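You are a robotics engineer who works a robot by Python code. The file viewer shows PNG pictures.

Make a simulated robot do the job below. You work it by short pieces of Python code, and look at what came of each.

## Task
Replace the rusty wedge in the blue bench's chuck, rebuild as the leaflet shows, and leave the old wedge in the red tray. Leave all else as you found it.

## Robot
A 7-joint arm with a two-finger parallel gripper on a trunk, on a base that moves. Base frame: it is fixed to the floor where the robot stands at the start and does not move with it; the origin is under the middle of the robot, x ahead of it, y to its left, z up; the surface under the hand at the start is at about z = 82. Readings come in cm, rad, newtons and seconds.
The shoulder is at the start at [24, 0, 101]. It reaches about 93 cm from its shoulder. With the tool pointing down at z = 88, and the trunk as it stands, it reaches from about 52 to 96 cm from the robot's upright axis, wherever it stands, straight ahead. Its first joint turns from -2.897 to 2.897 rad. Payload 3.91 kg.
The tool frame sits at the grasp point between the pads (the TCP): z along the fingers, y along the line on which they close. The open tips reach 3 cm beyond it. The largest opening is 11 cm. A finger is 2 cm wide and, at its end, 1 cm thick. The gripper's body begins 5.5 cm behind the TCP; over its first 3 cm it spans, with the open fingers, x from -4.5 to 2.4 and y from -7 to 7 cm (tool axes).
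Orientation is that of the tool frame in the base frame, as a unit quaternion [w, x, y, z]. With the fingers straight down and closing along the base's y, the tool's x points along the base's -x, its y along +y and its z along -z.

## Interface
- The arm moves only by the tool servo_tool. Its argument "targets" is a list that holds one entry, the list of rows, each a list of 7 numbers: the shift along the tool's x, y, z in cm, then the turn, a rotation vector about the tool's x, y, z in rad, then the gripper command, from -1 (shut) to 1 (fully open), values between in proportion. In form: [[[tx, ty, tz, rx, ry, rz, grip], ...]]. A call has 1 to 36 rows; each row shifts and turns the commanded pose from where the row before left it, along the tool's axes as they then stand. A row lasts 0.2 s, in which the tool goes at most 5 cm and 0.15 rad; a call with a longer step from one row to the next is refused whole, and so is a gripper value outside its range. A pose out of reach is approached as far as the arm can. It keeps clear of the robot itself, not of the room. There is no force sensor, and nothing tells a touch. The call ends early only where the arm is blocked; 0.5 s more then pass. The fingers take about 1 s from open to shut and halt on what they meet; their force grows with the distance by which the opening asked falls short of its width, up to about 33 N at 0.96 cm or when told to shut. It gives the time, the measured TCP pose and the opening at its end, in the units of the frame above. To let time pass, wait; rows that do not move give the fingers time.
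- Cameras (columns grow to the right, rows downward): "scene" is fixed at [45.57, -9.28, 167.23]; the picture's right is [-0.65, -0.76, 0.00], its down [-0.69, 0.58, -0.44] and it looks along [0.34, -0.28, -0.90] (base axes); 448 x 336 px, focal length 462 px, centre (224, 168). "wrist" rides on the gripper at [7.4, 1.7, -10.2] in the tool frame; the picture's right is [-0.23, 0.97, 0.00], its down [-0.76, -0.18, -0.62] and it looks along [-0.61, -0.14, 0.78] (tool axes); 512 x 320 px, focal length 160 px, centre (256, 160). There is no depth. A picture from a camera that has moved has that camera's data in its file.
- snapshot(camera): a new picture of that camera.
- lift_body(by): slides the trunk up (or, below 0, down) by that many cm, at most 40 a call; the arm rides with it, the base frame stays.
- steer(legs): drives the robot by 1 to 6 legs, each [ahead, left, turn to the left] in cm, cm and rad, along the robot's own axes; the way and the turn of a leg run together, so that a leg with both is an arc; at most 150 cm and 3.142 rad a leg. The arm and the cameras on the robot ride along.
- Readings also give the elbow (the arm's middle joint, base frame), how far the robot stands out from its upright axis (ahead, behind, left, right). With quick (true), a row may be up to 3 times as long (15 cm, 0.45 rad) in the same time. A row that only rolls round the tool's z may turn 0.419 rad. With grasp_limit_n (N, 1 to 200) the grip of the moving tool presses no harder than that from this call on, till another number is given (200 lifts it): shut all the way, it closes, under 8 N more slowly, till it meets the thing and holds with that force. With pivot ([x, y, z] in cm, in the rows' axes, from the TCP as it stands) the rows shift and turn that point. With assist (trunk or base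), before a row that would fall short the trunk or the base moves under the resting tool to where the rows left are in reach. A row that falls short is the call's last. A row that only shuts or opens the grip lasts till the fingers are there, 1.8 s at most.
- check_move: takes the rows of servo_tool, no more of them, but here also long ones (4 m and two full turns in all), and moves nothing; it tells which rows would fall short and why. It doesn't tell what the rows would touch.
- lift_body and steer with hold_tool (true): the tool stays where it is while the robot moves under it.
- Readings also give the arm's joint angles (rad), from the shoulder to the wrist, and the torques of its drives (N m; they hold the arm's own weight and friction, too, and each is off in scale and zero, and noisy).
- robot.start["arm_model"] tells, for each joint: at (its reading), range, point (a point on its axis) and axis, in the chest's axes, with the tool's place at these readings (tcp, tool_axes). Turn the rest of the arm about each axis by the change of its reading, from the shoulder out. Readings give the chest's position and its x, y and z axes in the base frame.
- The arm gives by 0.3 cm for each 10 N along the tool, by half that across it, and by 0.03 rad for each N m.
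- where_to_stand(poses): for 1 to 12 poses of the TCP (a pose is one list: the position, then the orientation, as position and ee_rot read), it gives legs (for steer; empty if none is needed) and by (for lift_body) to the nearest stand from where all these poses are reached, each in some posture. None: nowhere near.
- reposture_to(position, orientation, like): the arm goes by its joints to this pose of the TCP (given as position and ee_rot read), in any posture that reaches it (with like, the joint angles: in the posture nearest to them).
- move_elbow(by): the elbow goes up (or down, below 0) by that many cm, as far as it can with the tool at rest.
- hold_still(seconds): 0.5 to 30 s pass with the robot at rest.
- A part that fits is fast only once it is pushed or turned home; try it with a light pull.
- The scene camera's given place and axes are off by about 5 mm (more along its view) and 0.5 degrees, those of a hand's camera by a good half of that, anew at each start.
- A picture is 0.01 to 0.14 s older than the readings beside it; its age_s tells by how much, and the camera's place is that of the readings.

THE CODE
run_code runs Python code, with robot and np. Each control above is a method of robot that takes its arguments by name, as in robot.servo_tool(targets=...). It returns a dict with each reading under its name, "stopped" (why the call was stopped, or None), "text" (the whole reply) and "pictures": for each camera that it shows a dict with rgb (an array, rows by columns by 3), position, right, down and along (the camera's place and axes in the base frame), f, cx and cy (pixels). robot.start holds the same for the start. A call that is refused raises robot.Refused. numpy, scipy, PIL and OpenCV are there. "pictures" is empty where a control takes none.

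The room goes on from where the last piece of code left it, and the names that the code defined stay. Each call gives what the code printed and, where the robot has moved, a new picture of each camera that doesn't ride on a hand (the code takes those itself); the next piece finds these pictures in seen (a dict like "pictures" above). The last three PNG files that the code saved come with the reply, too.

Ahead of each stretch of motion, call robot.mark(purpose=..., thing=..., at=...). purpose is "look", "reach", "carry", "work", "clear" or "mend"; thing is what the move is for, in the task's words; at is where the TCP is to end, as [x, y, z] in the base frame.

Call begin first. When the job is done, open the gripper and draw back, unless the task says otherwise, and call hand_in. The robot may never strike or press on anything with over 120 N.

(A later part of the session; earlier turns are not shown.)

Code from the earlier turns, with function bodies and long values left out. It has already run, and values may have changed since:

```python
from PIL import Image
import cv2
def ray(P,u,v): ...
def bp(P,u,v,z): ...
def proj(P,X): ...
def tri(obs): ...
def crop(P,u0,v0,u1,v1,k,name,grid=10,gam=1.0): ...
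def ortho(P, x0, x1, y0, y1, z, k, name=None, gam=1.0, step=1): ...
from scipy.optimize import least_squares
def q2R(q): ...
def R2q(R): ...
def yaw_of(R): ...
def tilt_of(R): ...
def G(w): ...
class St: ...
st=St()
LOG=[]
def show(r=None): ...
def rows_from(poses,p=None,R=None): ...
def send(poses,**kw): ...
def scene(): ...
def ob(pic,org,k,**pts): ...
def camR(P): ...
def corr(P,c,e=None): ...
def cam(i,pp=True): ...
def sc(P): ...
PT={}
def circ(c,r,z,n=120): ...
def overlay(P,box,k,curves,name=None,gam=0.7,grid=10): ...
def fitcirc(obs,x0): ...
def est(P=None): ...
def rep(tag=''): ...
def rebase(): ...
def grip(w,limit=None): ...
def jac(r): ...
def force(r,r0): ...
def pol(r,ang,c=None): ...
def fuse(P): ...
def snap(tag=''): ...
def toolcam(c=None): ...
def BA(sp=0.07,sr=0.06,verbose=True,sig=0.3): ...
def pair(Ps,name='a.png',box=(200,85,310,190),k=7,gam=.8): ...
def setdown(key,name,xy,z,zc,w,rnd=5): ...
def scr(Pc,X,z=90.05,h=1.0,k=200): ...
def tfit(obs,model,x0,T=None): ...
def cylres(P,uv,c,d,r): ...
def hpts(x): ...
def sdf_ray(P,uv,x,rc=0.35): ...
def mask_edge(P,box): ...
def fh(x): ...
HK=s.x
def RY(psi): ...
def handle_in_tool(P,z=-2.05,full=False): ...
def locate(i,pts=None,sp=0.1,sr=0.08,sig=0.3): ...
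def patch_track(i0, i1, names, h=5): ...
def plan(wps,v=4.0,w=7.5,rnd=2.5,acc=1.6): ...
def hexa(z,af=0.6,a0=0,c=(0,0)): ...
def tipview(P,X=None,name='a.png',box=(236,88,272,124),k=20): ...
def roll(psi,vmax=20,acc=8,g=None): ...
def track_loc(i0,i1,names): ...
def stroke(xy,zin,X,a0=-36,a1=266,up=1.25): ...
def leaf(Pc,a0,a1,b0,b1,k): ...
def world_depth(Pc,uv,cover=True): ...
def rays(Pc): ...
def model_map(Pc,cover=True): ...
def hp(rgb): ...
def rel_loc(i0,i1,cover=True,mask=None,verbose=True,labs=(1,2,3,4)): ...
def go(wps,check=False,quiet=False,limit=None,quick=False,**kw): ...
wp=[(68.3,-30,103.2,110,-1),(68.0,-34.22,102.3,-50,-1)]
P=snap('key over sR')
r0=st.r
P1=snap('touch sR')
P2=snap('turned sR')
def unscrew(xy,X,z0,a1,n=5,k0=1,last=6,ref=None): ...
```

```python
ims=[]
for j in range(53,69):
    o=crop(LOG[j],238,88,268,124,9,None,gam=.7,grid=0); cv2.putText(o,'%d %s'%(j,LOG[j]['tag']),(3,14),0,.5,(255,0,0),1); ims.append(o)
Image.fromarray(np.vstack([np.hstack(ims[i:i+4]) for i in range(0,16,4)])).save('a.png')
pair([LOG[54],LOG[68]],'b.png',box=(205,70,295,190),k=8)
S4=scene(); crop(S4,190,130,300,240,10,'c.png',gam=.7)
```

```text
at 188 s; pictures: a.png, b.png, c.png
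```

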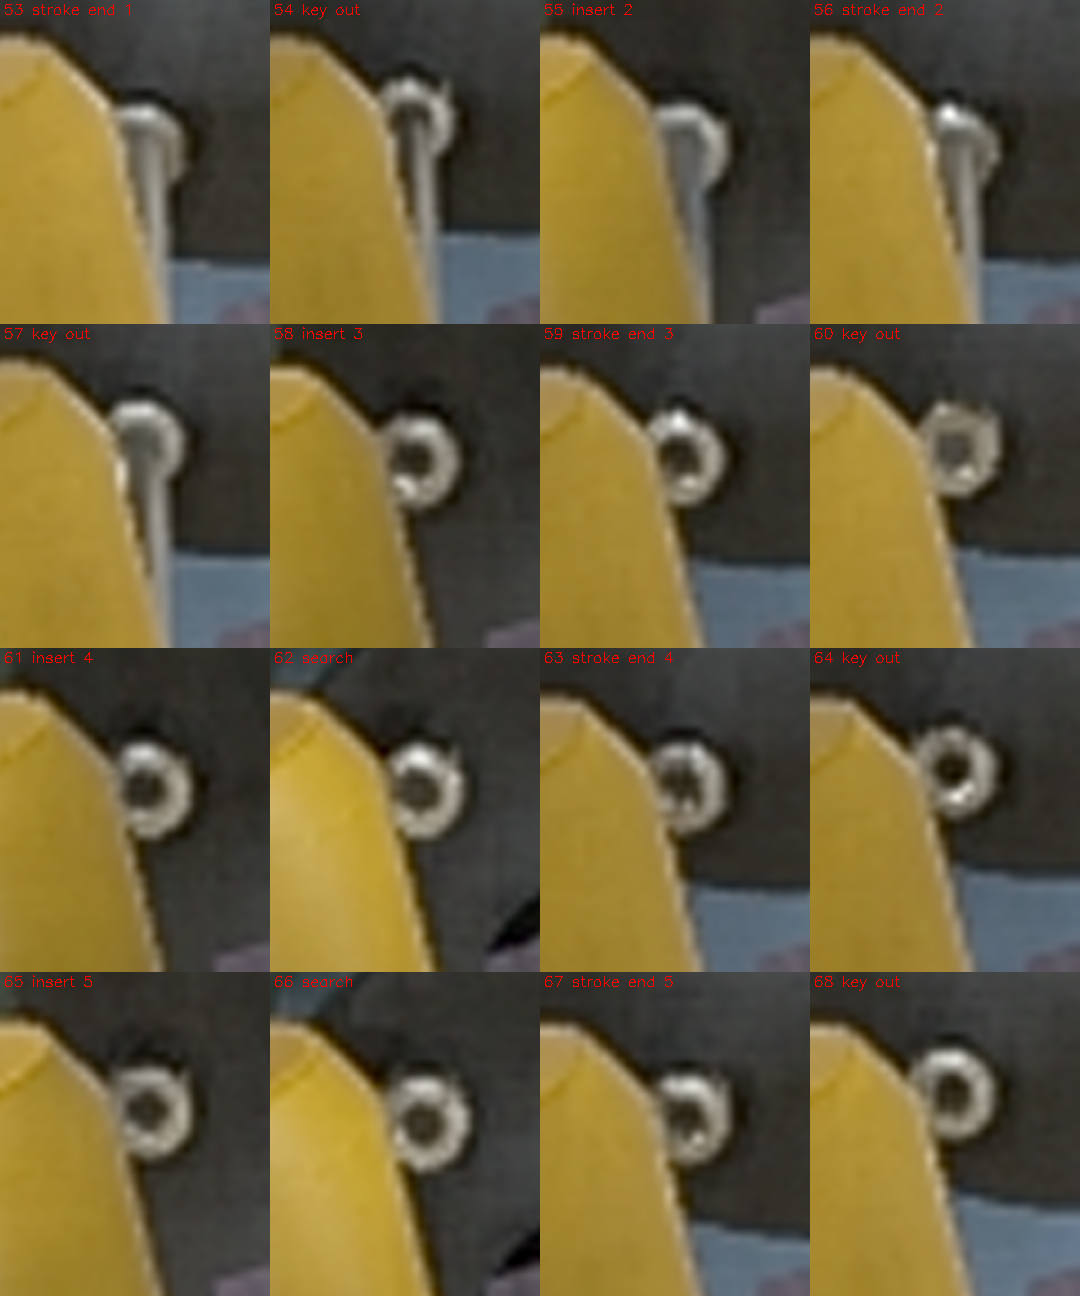

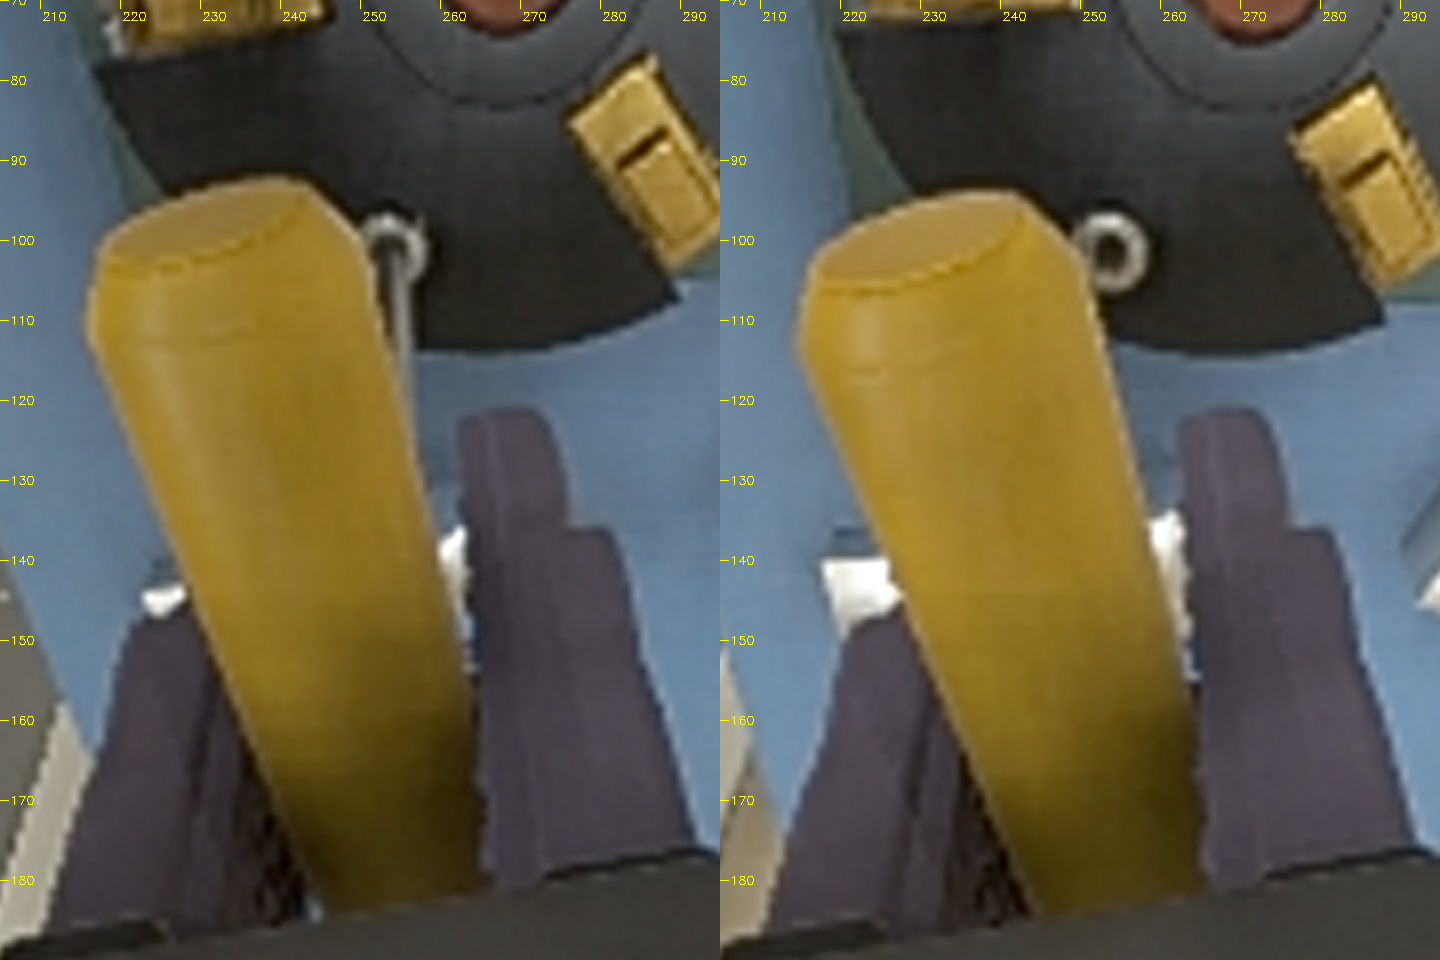

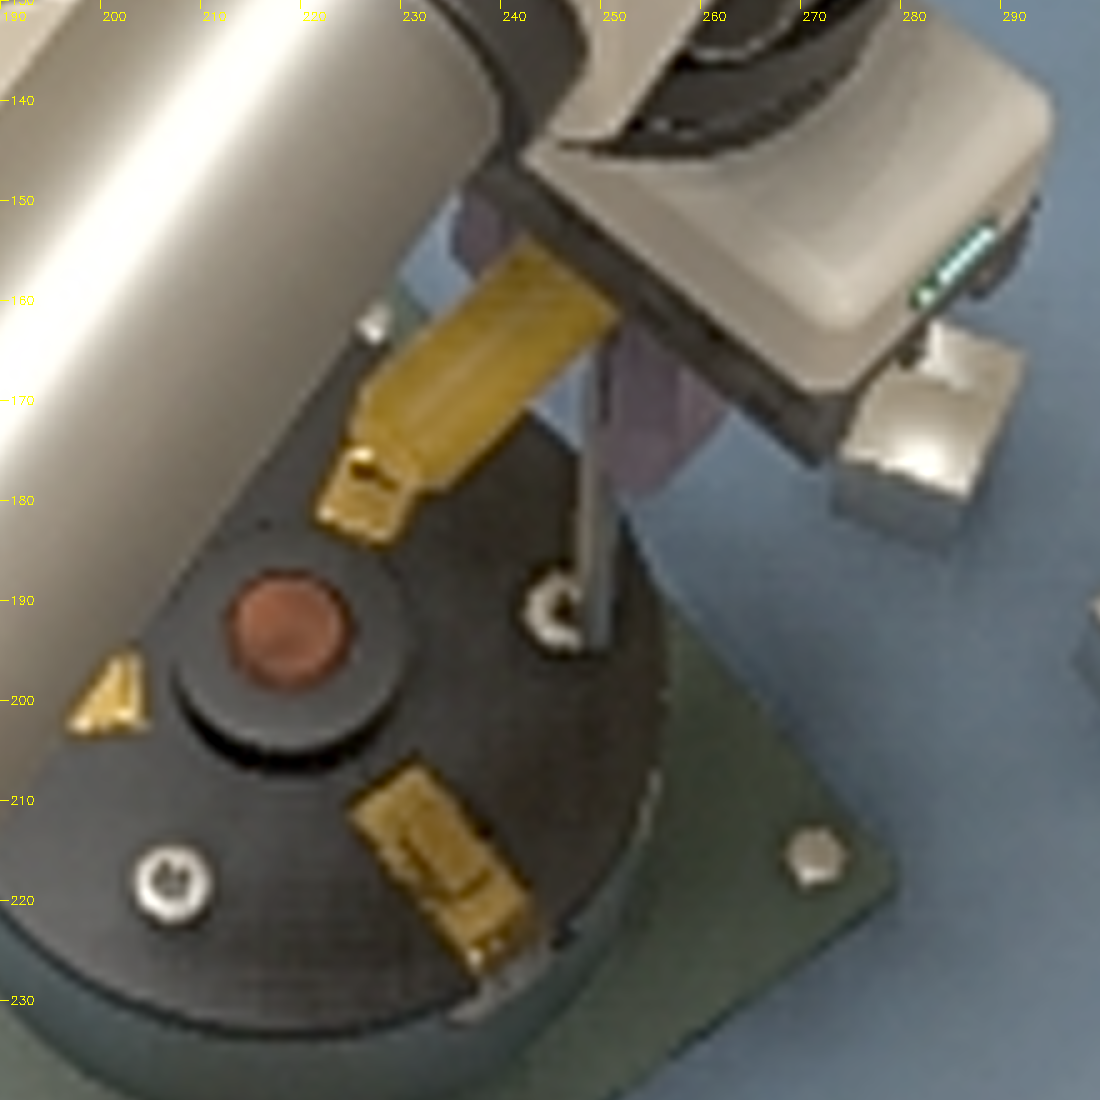

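```python
P=LOG[68]; p,Rc=rel_loc(53,68); Sc=sc(S4)
for z in (91.2,91.4,91.6):
    X=bp(Sc,249.4,193.9,z); print(z,X,Rc.inv().apply(X-p))
print(bp(Sc,246.5,190.9,90.35),PT['sR'], bp(Sc,207.1,218.4,90.6))
# handle pose in the hand, before and after
def hfit(P,x0):
    im=P['rgb']; e=mask_edge(P,(208,84,270,186)); e=e[(e[:,1]<135)&((e[:,0]<240)|(e[:,1]>112)|(e[:,1]<98))][::3]; T=toolcam()
    def f(y): return sdf_ray(T,e,np.r_[y[0],0.0,y[1],y[3],y[4],HK[5],y[2]],rc=0.45)
    s=least_squares(lambda y:np.r_[f(y),(y[4]-.95)*3],x0,loss='soft_l1',f_scale=.03); return np.round(s.x,3).tolist(),np.std(s.fun)
for j in (25,31,49,54,57,58,60,64,68): print(j,hfit(LOG[j],[0,-2,0,0,.95]))
```

```text
68 key out n [  0 110   0  47] med 0.06 tcp [68.102, -34.138, 102.54] yaw -84.06 tilt [-0.2  -0.15] tip [ 68.06 -34.17  91.34]
91.2 [ 67.11 -34.02  91.2 ] [ 0.24 -0.93 11.34]
91.4 [ 67.05 -33.96  91.4 ] [ 0.31 -0.98 11.14]
91.6 [ 66.99 -33.89  91.6 ] [ 0.38 -1.03 10.94]
[ 68.12 -34.3   90.35] [ 67.99 -34.24  90.15] [ 68.61 -25.49  90.6 ]
25 ([0.406, -2.612, -0.102, 4.349, 0.862], np.float64(0.08300437167444791))
31 ([0.11, -1.519, -0.112, 0.828, 0.937], np.float64(0.016764502173265673))
49 ([0.134, -1.619, -0.112, 1.088, 0.93], np.float64(0.015463942782574682))
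54 ([0.275, -2.006, -0.124, 2.249, 0.895], np.float64(0.01951498438166903))
57 ([0.289, -2.019, -0.13, 2.374, 0.892], np.float64(0.019805892959921592))
58 ([0.38, -2.444, -0.12, 3.114, 0.855], np.float64(0.0302689227921486))
60 ([0.215, -2.001, -0.114, 1.534, 0.906], np.float64(0.016636929742881456))
64 ([0.199, -2.004, -0.117, 1.337, 0.913], np.float64(0.015974418090371627))
68 ([0.194, -2.057, -0.106, 1.211, 0.917], np.float64(0.01566212676482092))
at 188 s; pictures: none, as the robot has not moved
```

```python
C0=np.array([70.85,-30.05])
q=pol(4.1,-124)
robot.mark(purpose='mend',thing='hex key',at=[*pol(2.45,-124),100.9])
go([(*q,102.3,146,-1)],w=12,quick=True)
P=snap('before straighten'); r0=st.r; S5=scene()
tipg=P['p']+P['Rc'].apply([0.35,-1.0,11.1]); print(tipg,np.linalg.norm(tipg[:2]-C0))
overlay(sc(S5),(200,150,280,230),12,[tipg,circ(C0,2.3,90.6)],'c.png'); crop(P,205,70,295,190,8,'a.png',gam=.7)
```

```text
t 191.2 pos [ 68.53 -33.6  102.55] d [-0.03 -0.15  0.25] yaw 146.03 tilt [-0.11  0.03] w 1.79 stop None
   q [-0.09  1.89  1.36  1.38  1.29  1.83 -0.77] tau [-0.25 16.88 -8.45 -0.92 -0.02 -0.15 -0.01] elb [58.07, -0.24, 113.09] chest [13.96, -0.03, 101.06]
pic 69 before straighten p [ 68.58 -33.51 102.66] p-cmd [ 0.02 -0.07  0.36] yaw 145.92 tilt [-0.12  0.06] w 1.79
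[ 69.41 -32.87  91.56] 3.1683911697034333
at 191 s; pictures: scene, c.png, a.png
```

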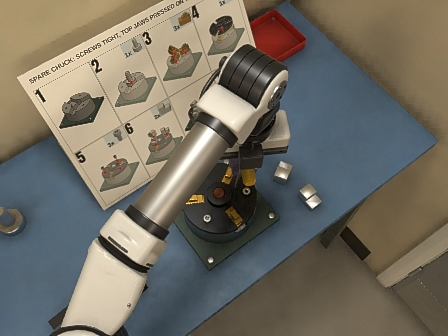

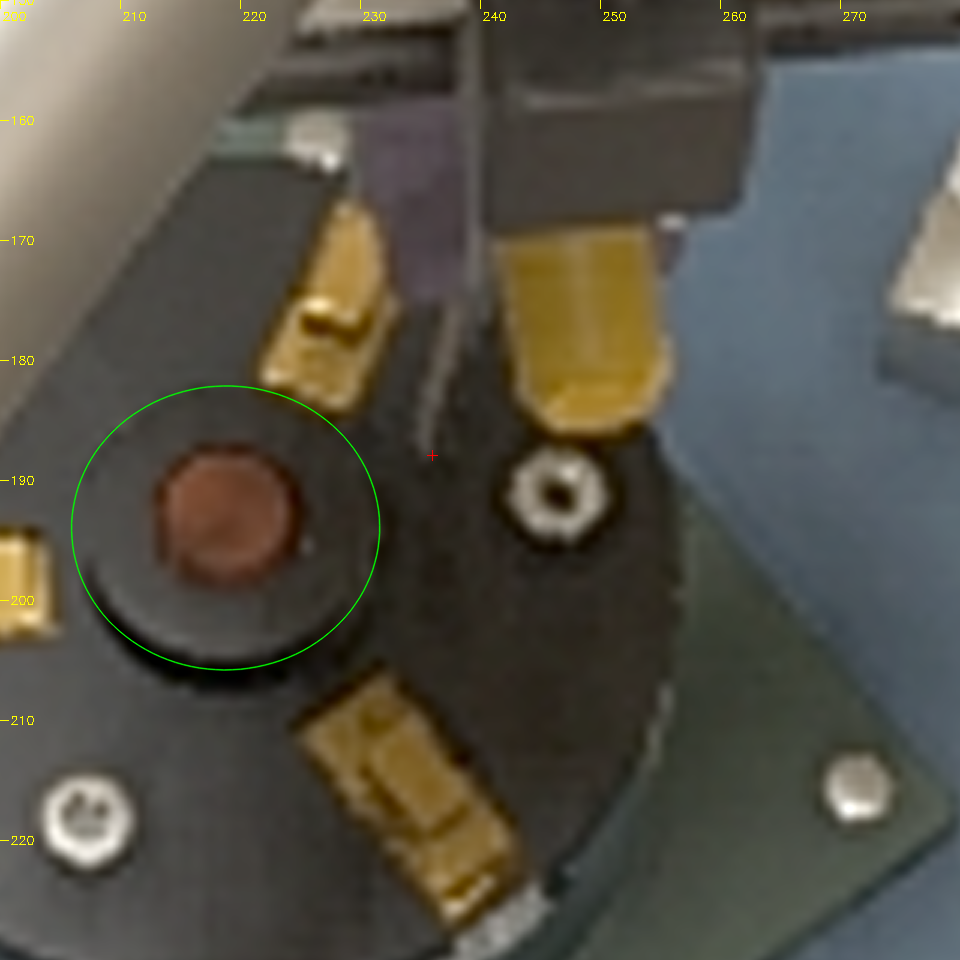

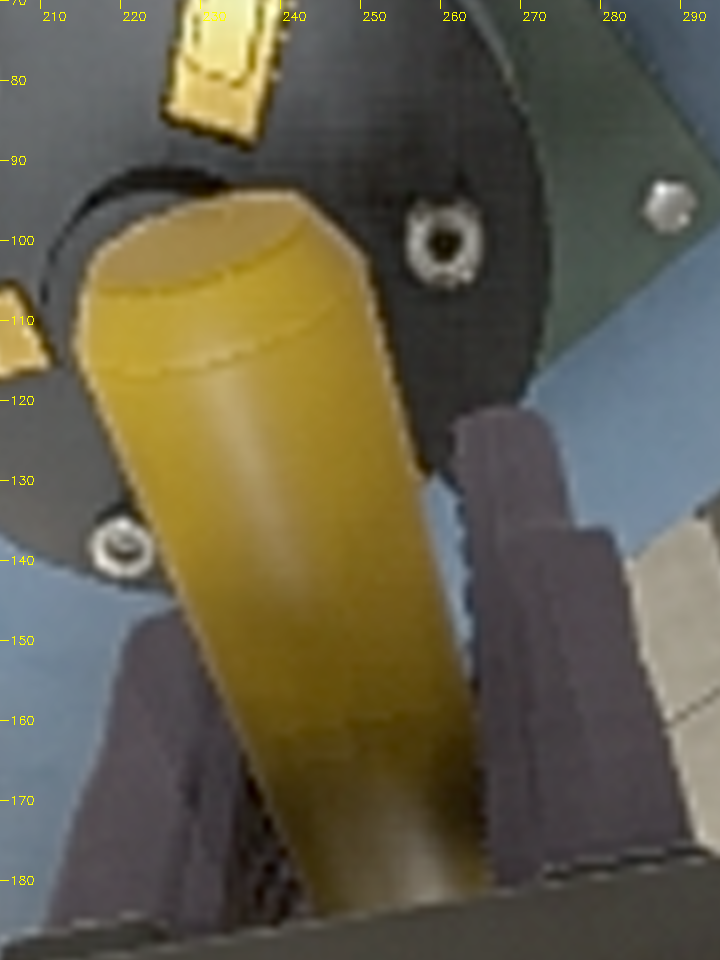

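```python
off=np.array([-0.25,0.17])  # keep the tip on the boss's normal
q0=pol(3.9,-124)+off; q1=pol(2.42,-124)+off
go([(*q0,100.8,146,-1),(*q1,100.8,146,-1)],v=0.4,acc=.4,rnd=0.4); print('F',force(st.r,r0))
P=snap('push'); S5=scene()
crop(S5,200,150,280,230,12,'c.png',gam=.7); tipview(P)
```

```text
t 193.3 pos [ 69.23 -31.85 101.08] d [-0.02  0.04  0.28] yaw 146.06 tilt [-0.21 -0.3 ] w 1.82 stop None
   q [-0.14  1.87  1.37  1.42  1.29  1.8  -0.76] tau [-0.69 16.89 -7.91 -1.75  0.35  0.41  0.05] elb [58.43, 1.44, 112.12] chest [13.96, -0.04, 101.06]
F [-1.04 -2.65 -0.07]
pic 70 push p [ 69.3  -31.8  101.08] p-cmd [0.05 0.09 0.28] yaw 146.08 tilt [-0.27 -0.21] w 1.82
at 193 s; pictures: scene, c.png, a.png
```

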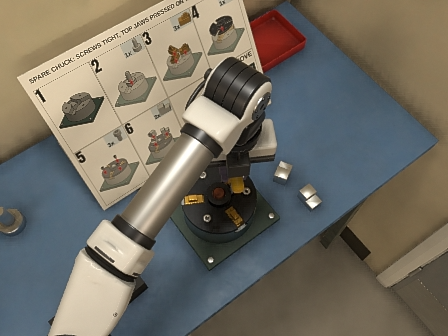

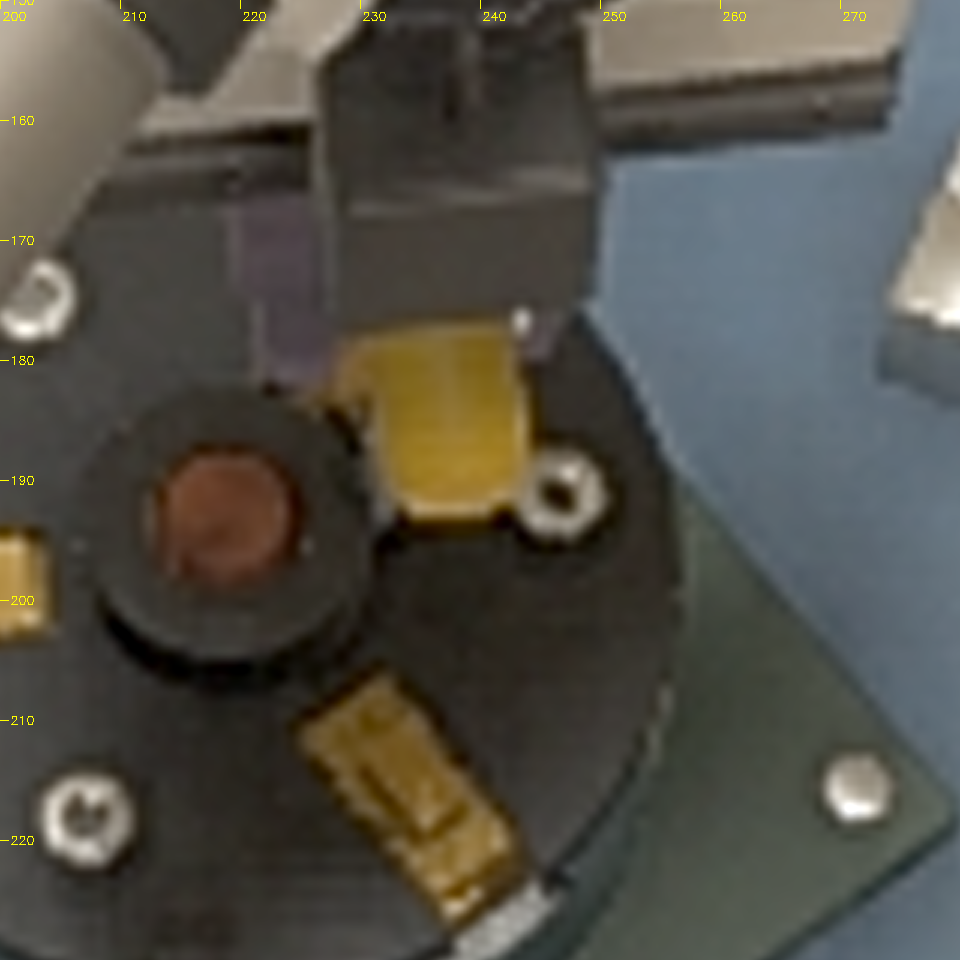

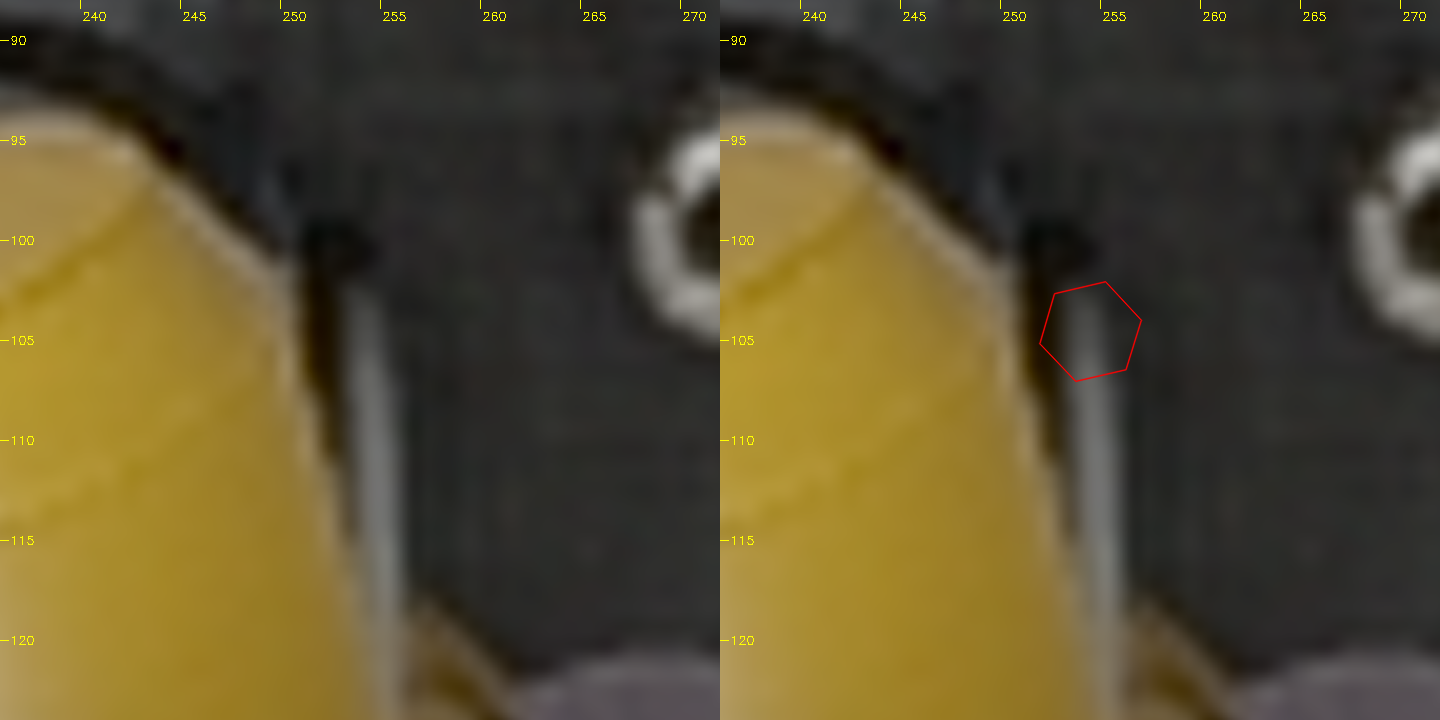

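```python
q1=pol(2.22,-124)+off
go([(*q1,100.8,146,-1)],v=0.1,acc=.2); print('F',force(st.r,r0)); P1=snap('push 2')
a=tipview(P1,None,None,k=14)
Image.fromarray(a).save('a.png'); print(P1['rgb'][100:112,250:260,1])
```

```text
t 194.0 pos [ 69.27 -31.83 101.13] d [-0.09 -0.11  0.33] yaw 146.06 tilt [-0.21 -0.3 ] w 1.82 stop None
   q [-0.14  1.87  1.37  1.42  1.29  1.8  -0.76] tau [-1.32 17.08 -8.73 -1.86  0.36  0.33  0.03] elb [58.43, 1.44, 112.12] chest [13.96, -0.04, 101.06]
F [-1.31 -2.5  -1.31]
pic 71 push 2 p [ 69.34 -31.77 101.13] p-cmd [-0.02 -0.05  0.33] yaw 146.07 tilt [-0.24 -0.17] w 1.82
[[ 16  31   8   6  21  20  21  22  19  21]
 [ 22  29   8   7  25  26  20  21  19  20]
 [ 39  25   8   8  31  28  19  18  19  22]
 [ 72  34   8  11  34  32  20  19  17  21]
 [ 80  33   6  10  40  37  19  20  16  22]
 [ 95  35   7  12  48  43  20  20  18  22]
 [100  37   9  15  52  52  24  18  17  21]
 [ 95  67  18  17  56  58  26  19  18  22]
 [ 94  79  20  19  52  64  30  19  18  22]
 [ 93  89  26  24  57  68  31  19  18  23]
 [ 91 100  32  27  59  71  42  22  20  23]
 [ 92  96  67  33  63  78  46  23  21  22]]
at 194 s; pictures: scene, a.png
```

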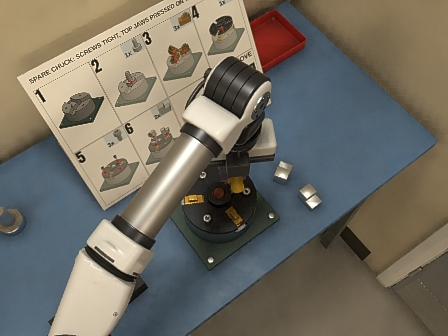

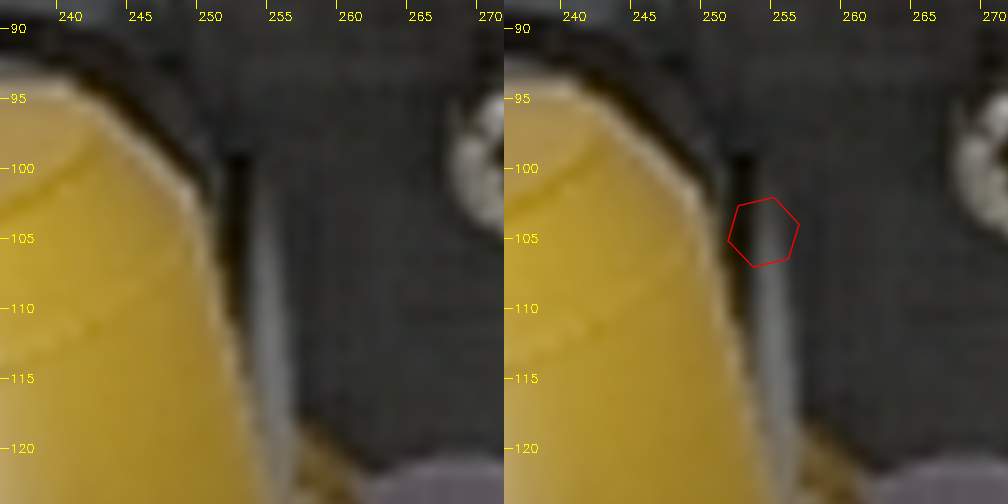

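```python
SR=np.array([68.0,-34.24])
def tcp_for(xy,psi,tip): return np.array(xy)-RY(psi).apply([tip[0],tip[1],0])[:2]
q=tcp_for(SR,-32,(0.4,0))
robot.mark(purpose='mend',thing='hex key',at=[*q,101.7])
go([(*(pol(2.7,-124)+off),102.6,140,-1,1.0),(*q,102.6,-32,-1),(*q,101.75,-32,-1,0.5)],w=12,rnd=[0.8,0.5],quick=True)
P=snap('over sR again'); r0=st.r; S5=scene(); rel_loc(55,len(LOG)-1)
tipg=P['pv']+P['Rv'].apply([0.4,0,11.1]); print(tipg)
overlay(sc(S5),(225,165,270,210),20,[tipg],'c.png'); tipview(P,np.r_[68.04,-34.2,90.3])
```

```text
t 198.5 pos [ 68.22 -34.51 101.98] d [-0.12 -0.06  0.23] yaw -31.94 tilt [0.14 0.08] w 1.82 stop None
   q [-0.06  1.86  1.34  1.37  1.32  1.85  2.32] tau [-0.22 17.16 -8.64 -1.07  0.02  0.   -0.06] elb [58.32, -1.46, 111.93] chest [14.05, -0.07, 100.7]
pic 72 over sR again p [ 68.29 -34.51 102.13] p-cmd [-0.05 -0.05  0.38] yaw -31.88 tilt [0.35 0.17] w 1.82
72 over sR again n [ 0 66  2 38] med 0.05 tcp [68.206, -34.51, 102.149] yaw -31.92 tilt [0.34 0.21] tip [ 68.27 -34.47  90.95]
[ 67.93 -34.26  91.05]
at 199 s; pictures: scene, c.png, a.png
```

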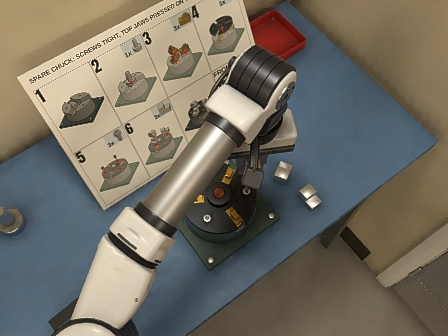

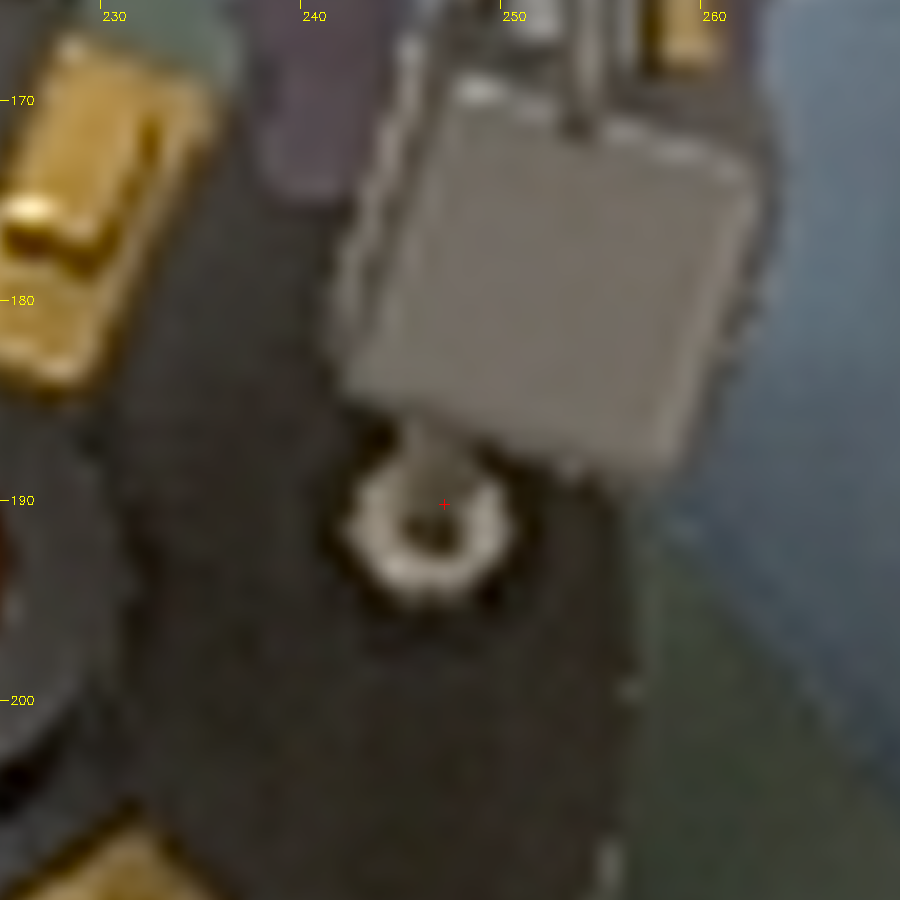

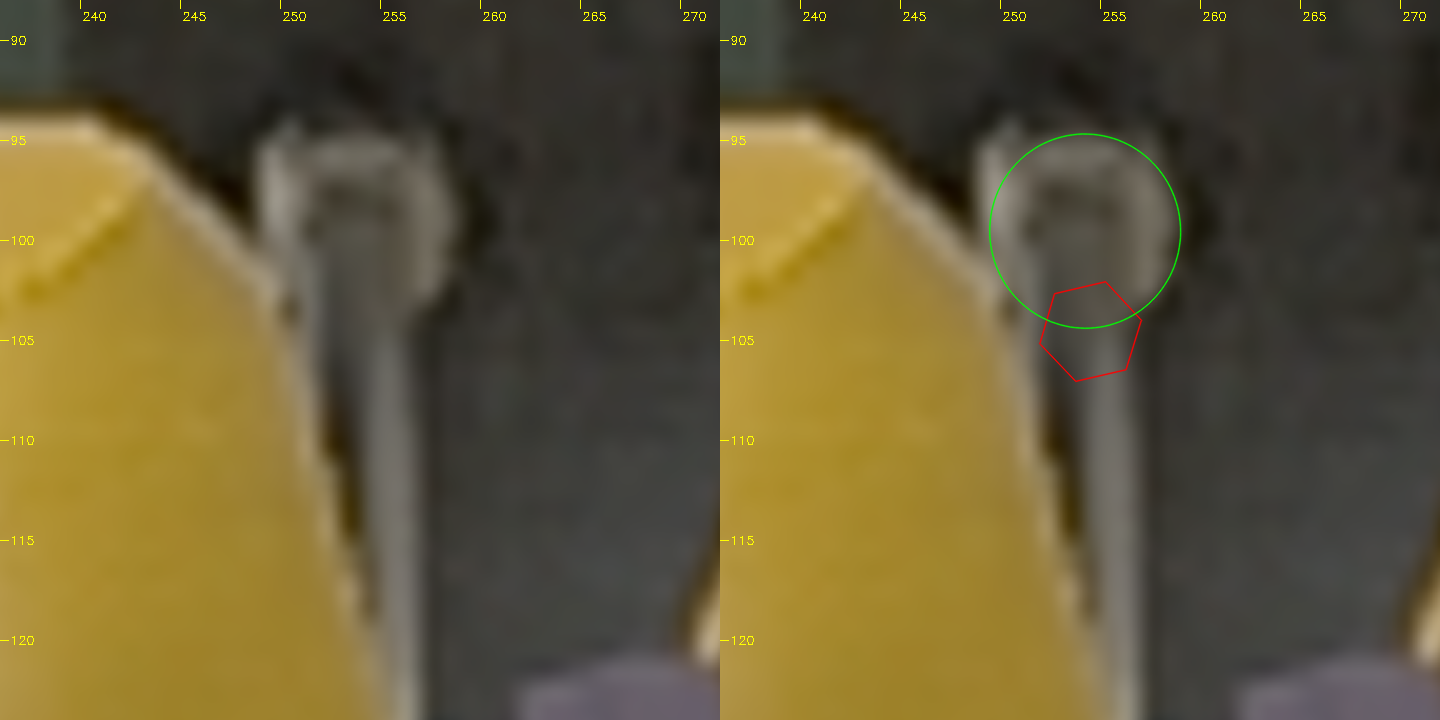

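```python
go([(*q,100.85,-32,-1)],v=0.25,acc=.3); print('F',force(st.r,r0))
P=snap('touch sR again'); rel_loc(55,len(LOG)-1); tipview(P,np.r_[68.04,-34.2,90.3])
```

```text
t 200.0 pos [ 68.37 -34.55 101.28] d [ 0.03 -0.1   0.43] yaw -31.69 tilt [0. 0.] w 1.82 stop None
   q [-0.06  1.85  1.35  1.38  1.33  1.84  2.31] tau [-0.84 15.46 -6.5  -0.99  0.23 -0.06  0.04] elb [58.71, -0.93, 111.56] chest [14.03, -0.07, 100.71]
F [-1.16 -0.04  4.74]
pic 73 touch sR again p [ 68.38 -34.49 101.3 ] p-cmd [ 0.04 -0.04  0.45] yaw -31.80 tilt [ 0.02 -0.08] w 1.82
73 touch sR again n [ 0 74  3 46] med 0.05 tcp [68.331, -34.481, 101.33] yaw -31.79 tilt [0.12 0.08] tip [ 68.35 -34.46  90.13]
at 200 s; pictures: scene, a.png
```

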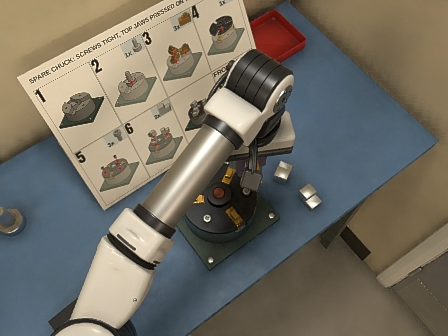

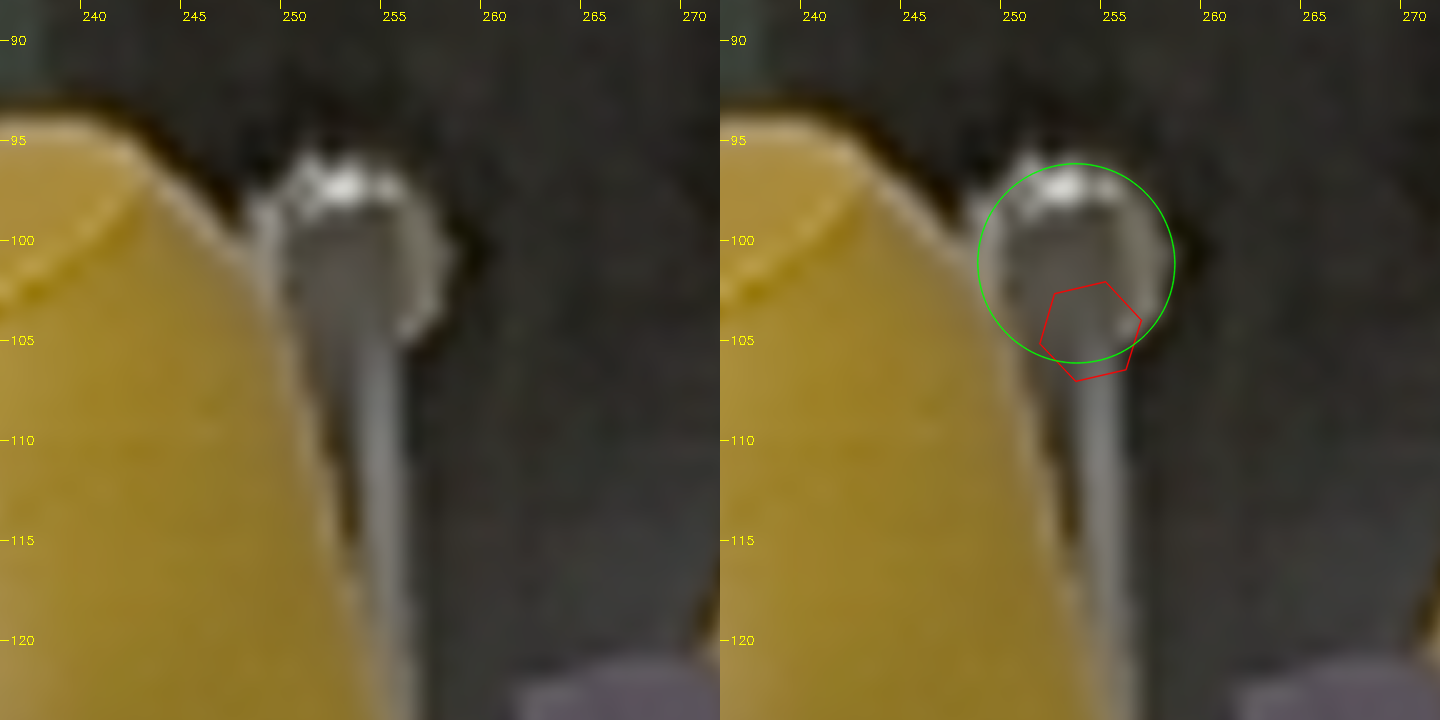

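```python
def turn_about(xy,z,psi,tip,step=5,z1=None):
    n=max(2,int(np.ceil(abs(psi-st.psi)/step))); ps=np.linspace(st.psi,psi,n+1)[1:]; zs=np.linspace(st.p[2],z,n+1)[1:]
    send([(np.r_[tcp_for(xy,a,tip),zz],RY(a),-1) for a,zz in zip(ps,zs)]); st.psi=psi
turn_about(SR,100.75,33,(0.4,0)); show(); print('F',force(st.r,r0))
P=snap('searched'); tipview(P,np.r_[68.04,-34.2,90.3])
```

```text
t 203.0 pos [ 68.43 -34.1  101.1 ] d [ 0.09 -0.08  0.35] yaw 33.10 tilt [0. 0.] w 1.82 stop None
   q [-0.09  1.93  1.44  1.4   1.24  1.76  1.21] tau [ 0.19 15.7  -6.96 -0.65 -0.29 -0.35 -0.04] elb [57.81, -0.4, 113.72] chest [14.04, -0.05, 100.68]
F [0.72 1.64 4.23]
pic 74 searched p [ 68.35 -34.08 101.11] p-cmd [ 0.01 -0.06  0.36] yaw 32.99 tilt [-0.05  0.16] w 1.82
at 203 s; pictures: scene, a.png
```

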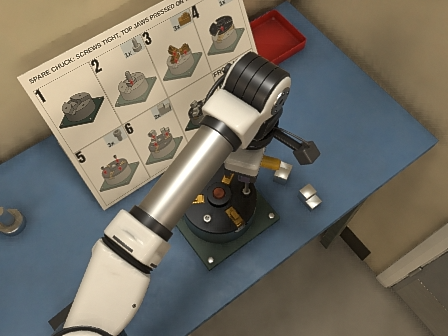

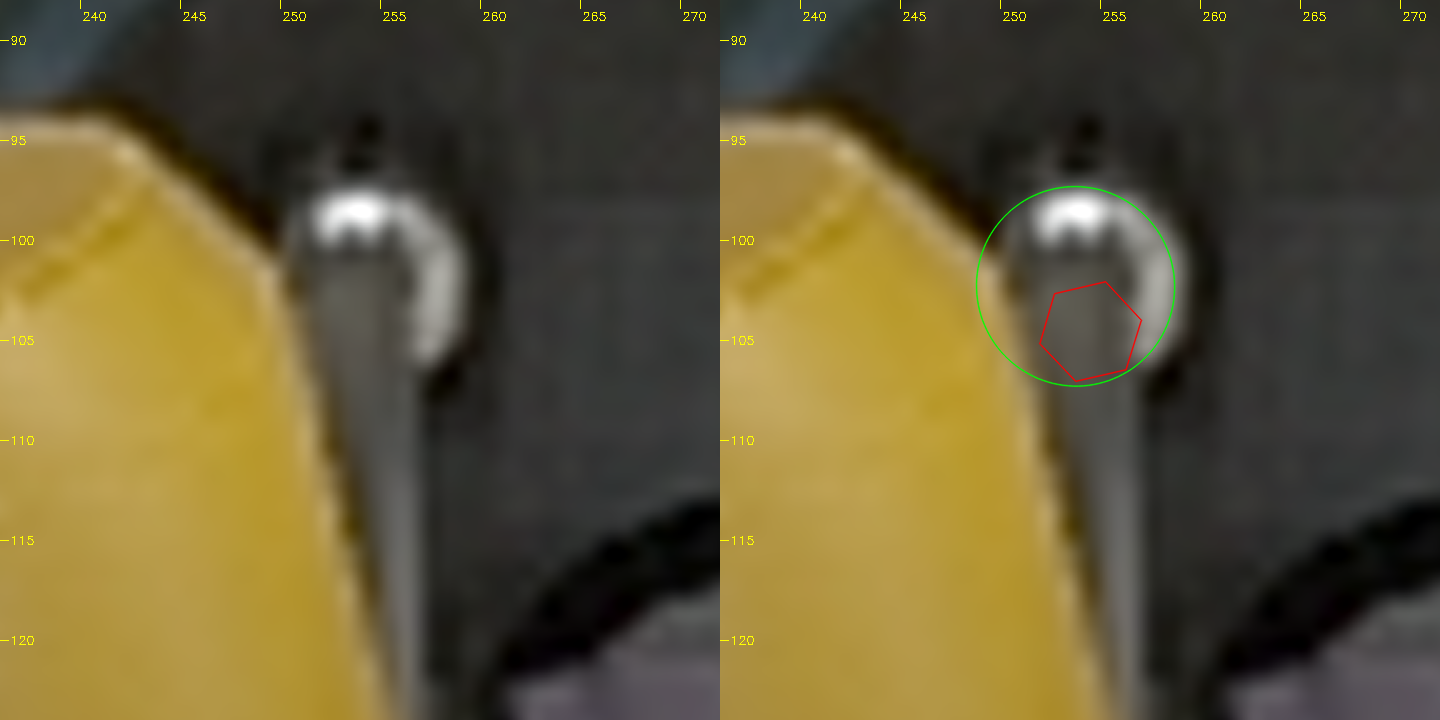

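```python
robot.mark(purpose='work',thing='right cover screw',at=[*SR,101.0])
ps=np.linspace(33,93,11)[1:]; ts=np.linspace(0.4,-0.08,11)[1:]
send([(np.r_[tcp_for(SR,a,(t,0)),100.7],RY(a),-1) for a,t in zip(ps,ts)]); st.psi=93; show(); print('F',force(st.r,r0))
P=snap('aligned'); tipview(P,np.r_[68.04,-34.2,90.3])
```

```text
t 205.3 pos [ 67.94 -34.33 101.07] d [-0.06 -0.01  0.37] yaw 93.16 tilt [-0.01  0.32] w 1.82 stop None
   q [-0.09  2.01  1.53  1.4   1.14  1.68  0.18] tau [ 0.59 14.17 -7.27 -2.65 -0.35 -0.61 -0.01] elb [56.55, -0.37, 116.14] chest [14.03, -0.06, 100.68]
F [-0.27  2.93  4.5 ]
pic 75 aligned p [ 67.97 -34.31 101.15] p-cmd [-0.04  0.01  0.45] yaw 93.15 tilt [-0.08  0.35] w 1.82
at 205 s; pictures: scene, a.png
```

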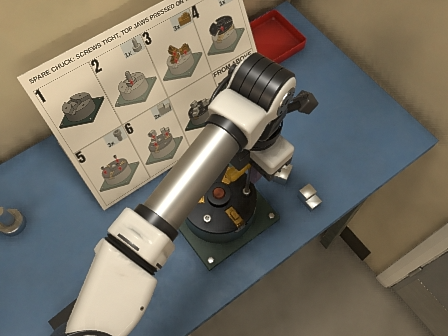

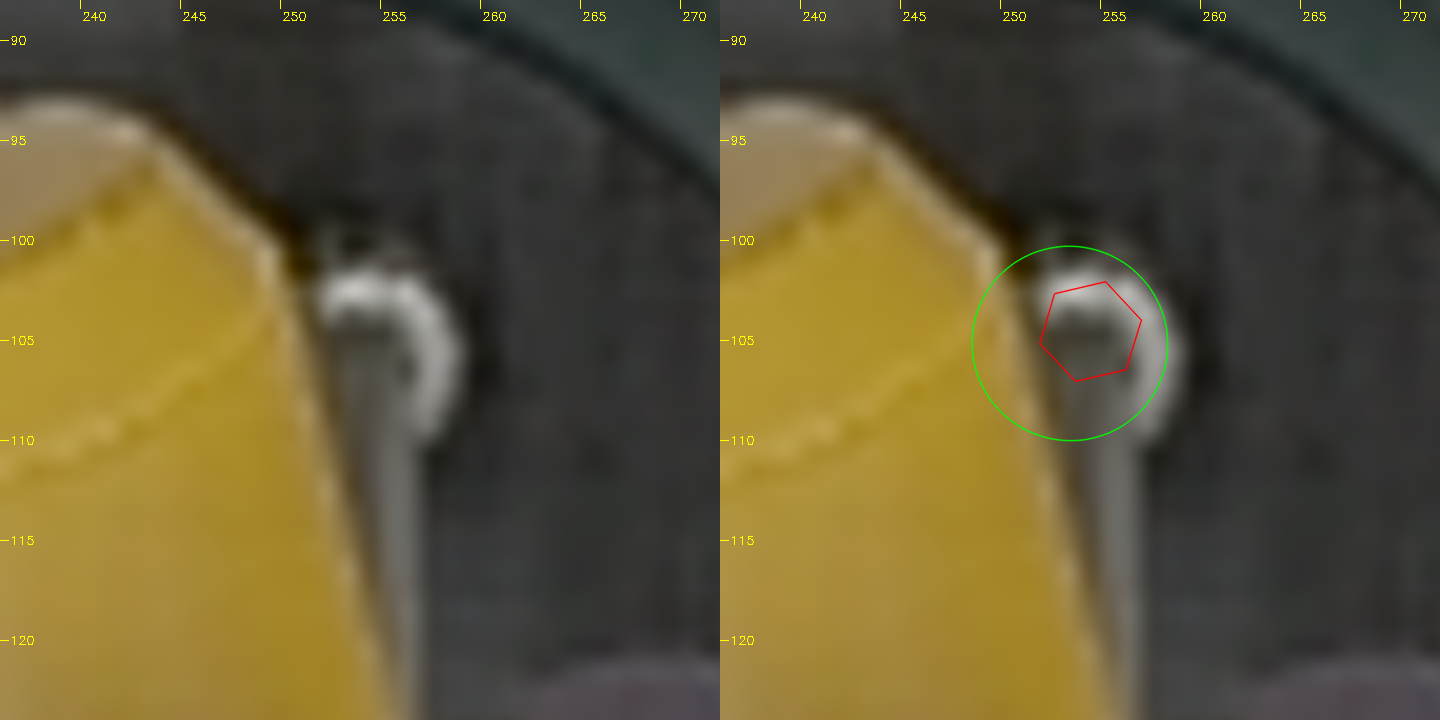

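```python
SR=np.array([68.02,-34.2])
ps=np.linspace(93,117,4)[1:]; p0=st.p.copy()
poses=[(p0+(np.r_[SR,100.78]-p0)*t,RY(a),-1) for a,t in zip(ps,[.33,.67,1])]+[(np.r_[SR,100.78],RY(a),-1) for a in list(np.linspace(117,264,12)[1:])+[270]]
send(poses); st.psi=270; show(); print('F',force(st.r,r0))
P1=snap('stroke end'); rel_loc(53,len(LOG)-1)
go([(*SR,102.2,270,-1)],v=0.5,acc=.4); P2=snap('key out'); rel_loc(53,len(LOG)-1)
Image.fromarray(np.vstack([tipview(P,np.r_[68.05,-34.18,90.4],None,k=14) for P in (P1,P2)])).save('a.png')
```

```text
t 208.5 pos [ 67.96 -34.23 101.22] d [-0.06 -0.03  0.44] yaw -90.16 tilt [ 0.32 -0.  ] w 1.82 stop None
   q [-0.1   2.04  1.57  1.41  1.11  1.64 -2.9 ] tau [ 0.67 15.32 -6.62 -2.3  -0.16  0.14 -0.01] elb [56.36, -0.51, 117.36] chest [14.03, -0.04, 101.15]
F [ 0.23 -0.31  3.26]
pic 76 stroke end p [ 68.01 -34.2  101.19] p-cmd [-0.01  0.    0.41] yaw -90.19 tilt [0.22 0.05] w 1.82
76 stroke end n [  0 146   1  62] med 0.04 tcp [68.079, -34.156, 101.151] yaw -90.35 tilt [ 0.18 -0.27] tip [ 68.11 -34.21  89.95]
t 209.9 pos [ 67.93 -34.32 102.6 ] d [-0.09 -0.12  0.4 ] yaw -90.16 tilt [ 0.08 -0.08] w 1.82 stop None
   q [-0.09  2.06  1.56  1.38  1.09  1.67 -2.88] tau [ 0.85 16.17 -7.61 -3.36 -0.01  0.09  0.  ] elb [55.99, -0.75, 117.86] chest [14.05, -0.05, 101.14]
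pic 77 key out p [ 67.95 -34.35 102.49] p-cmd [-0.07 -0.15  0.29] yaw -90.22 tilt [-0.02 -0.18] w 1.82
77 key out n [  0 146   1  55] med 0.05 tcp [68.049, -34.213, 102.518] yaw -90.08 tilt [-0.12 -0.35] tip [ 68.02 -34.28  91.32]
at 210 s; pictures: scene, a.png
```

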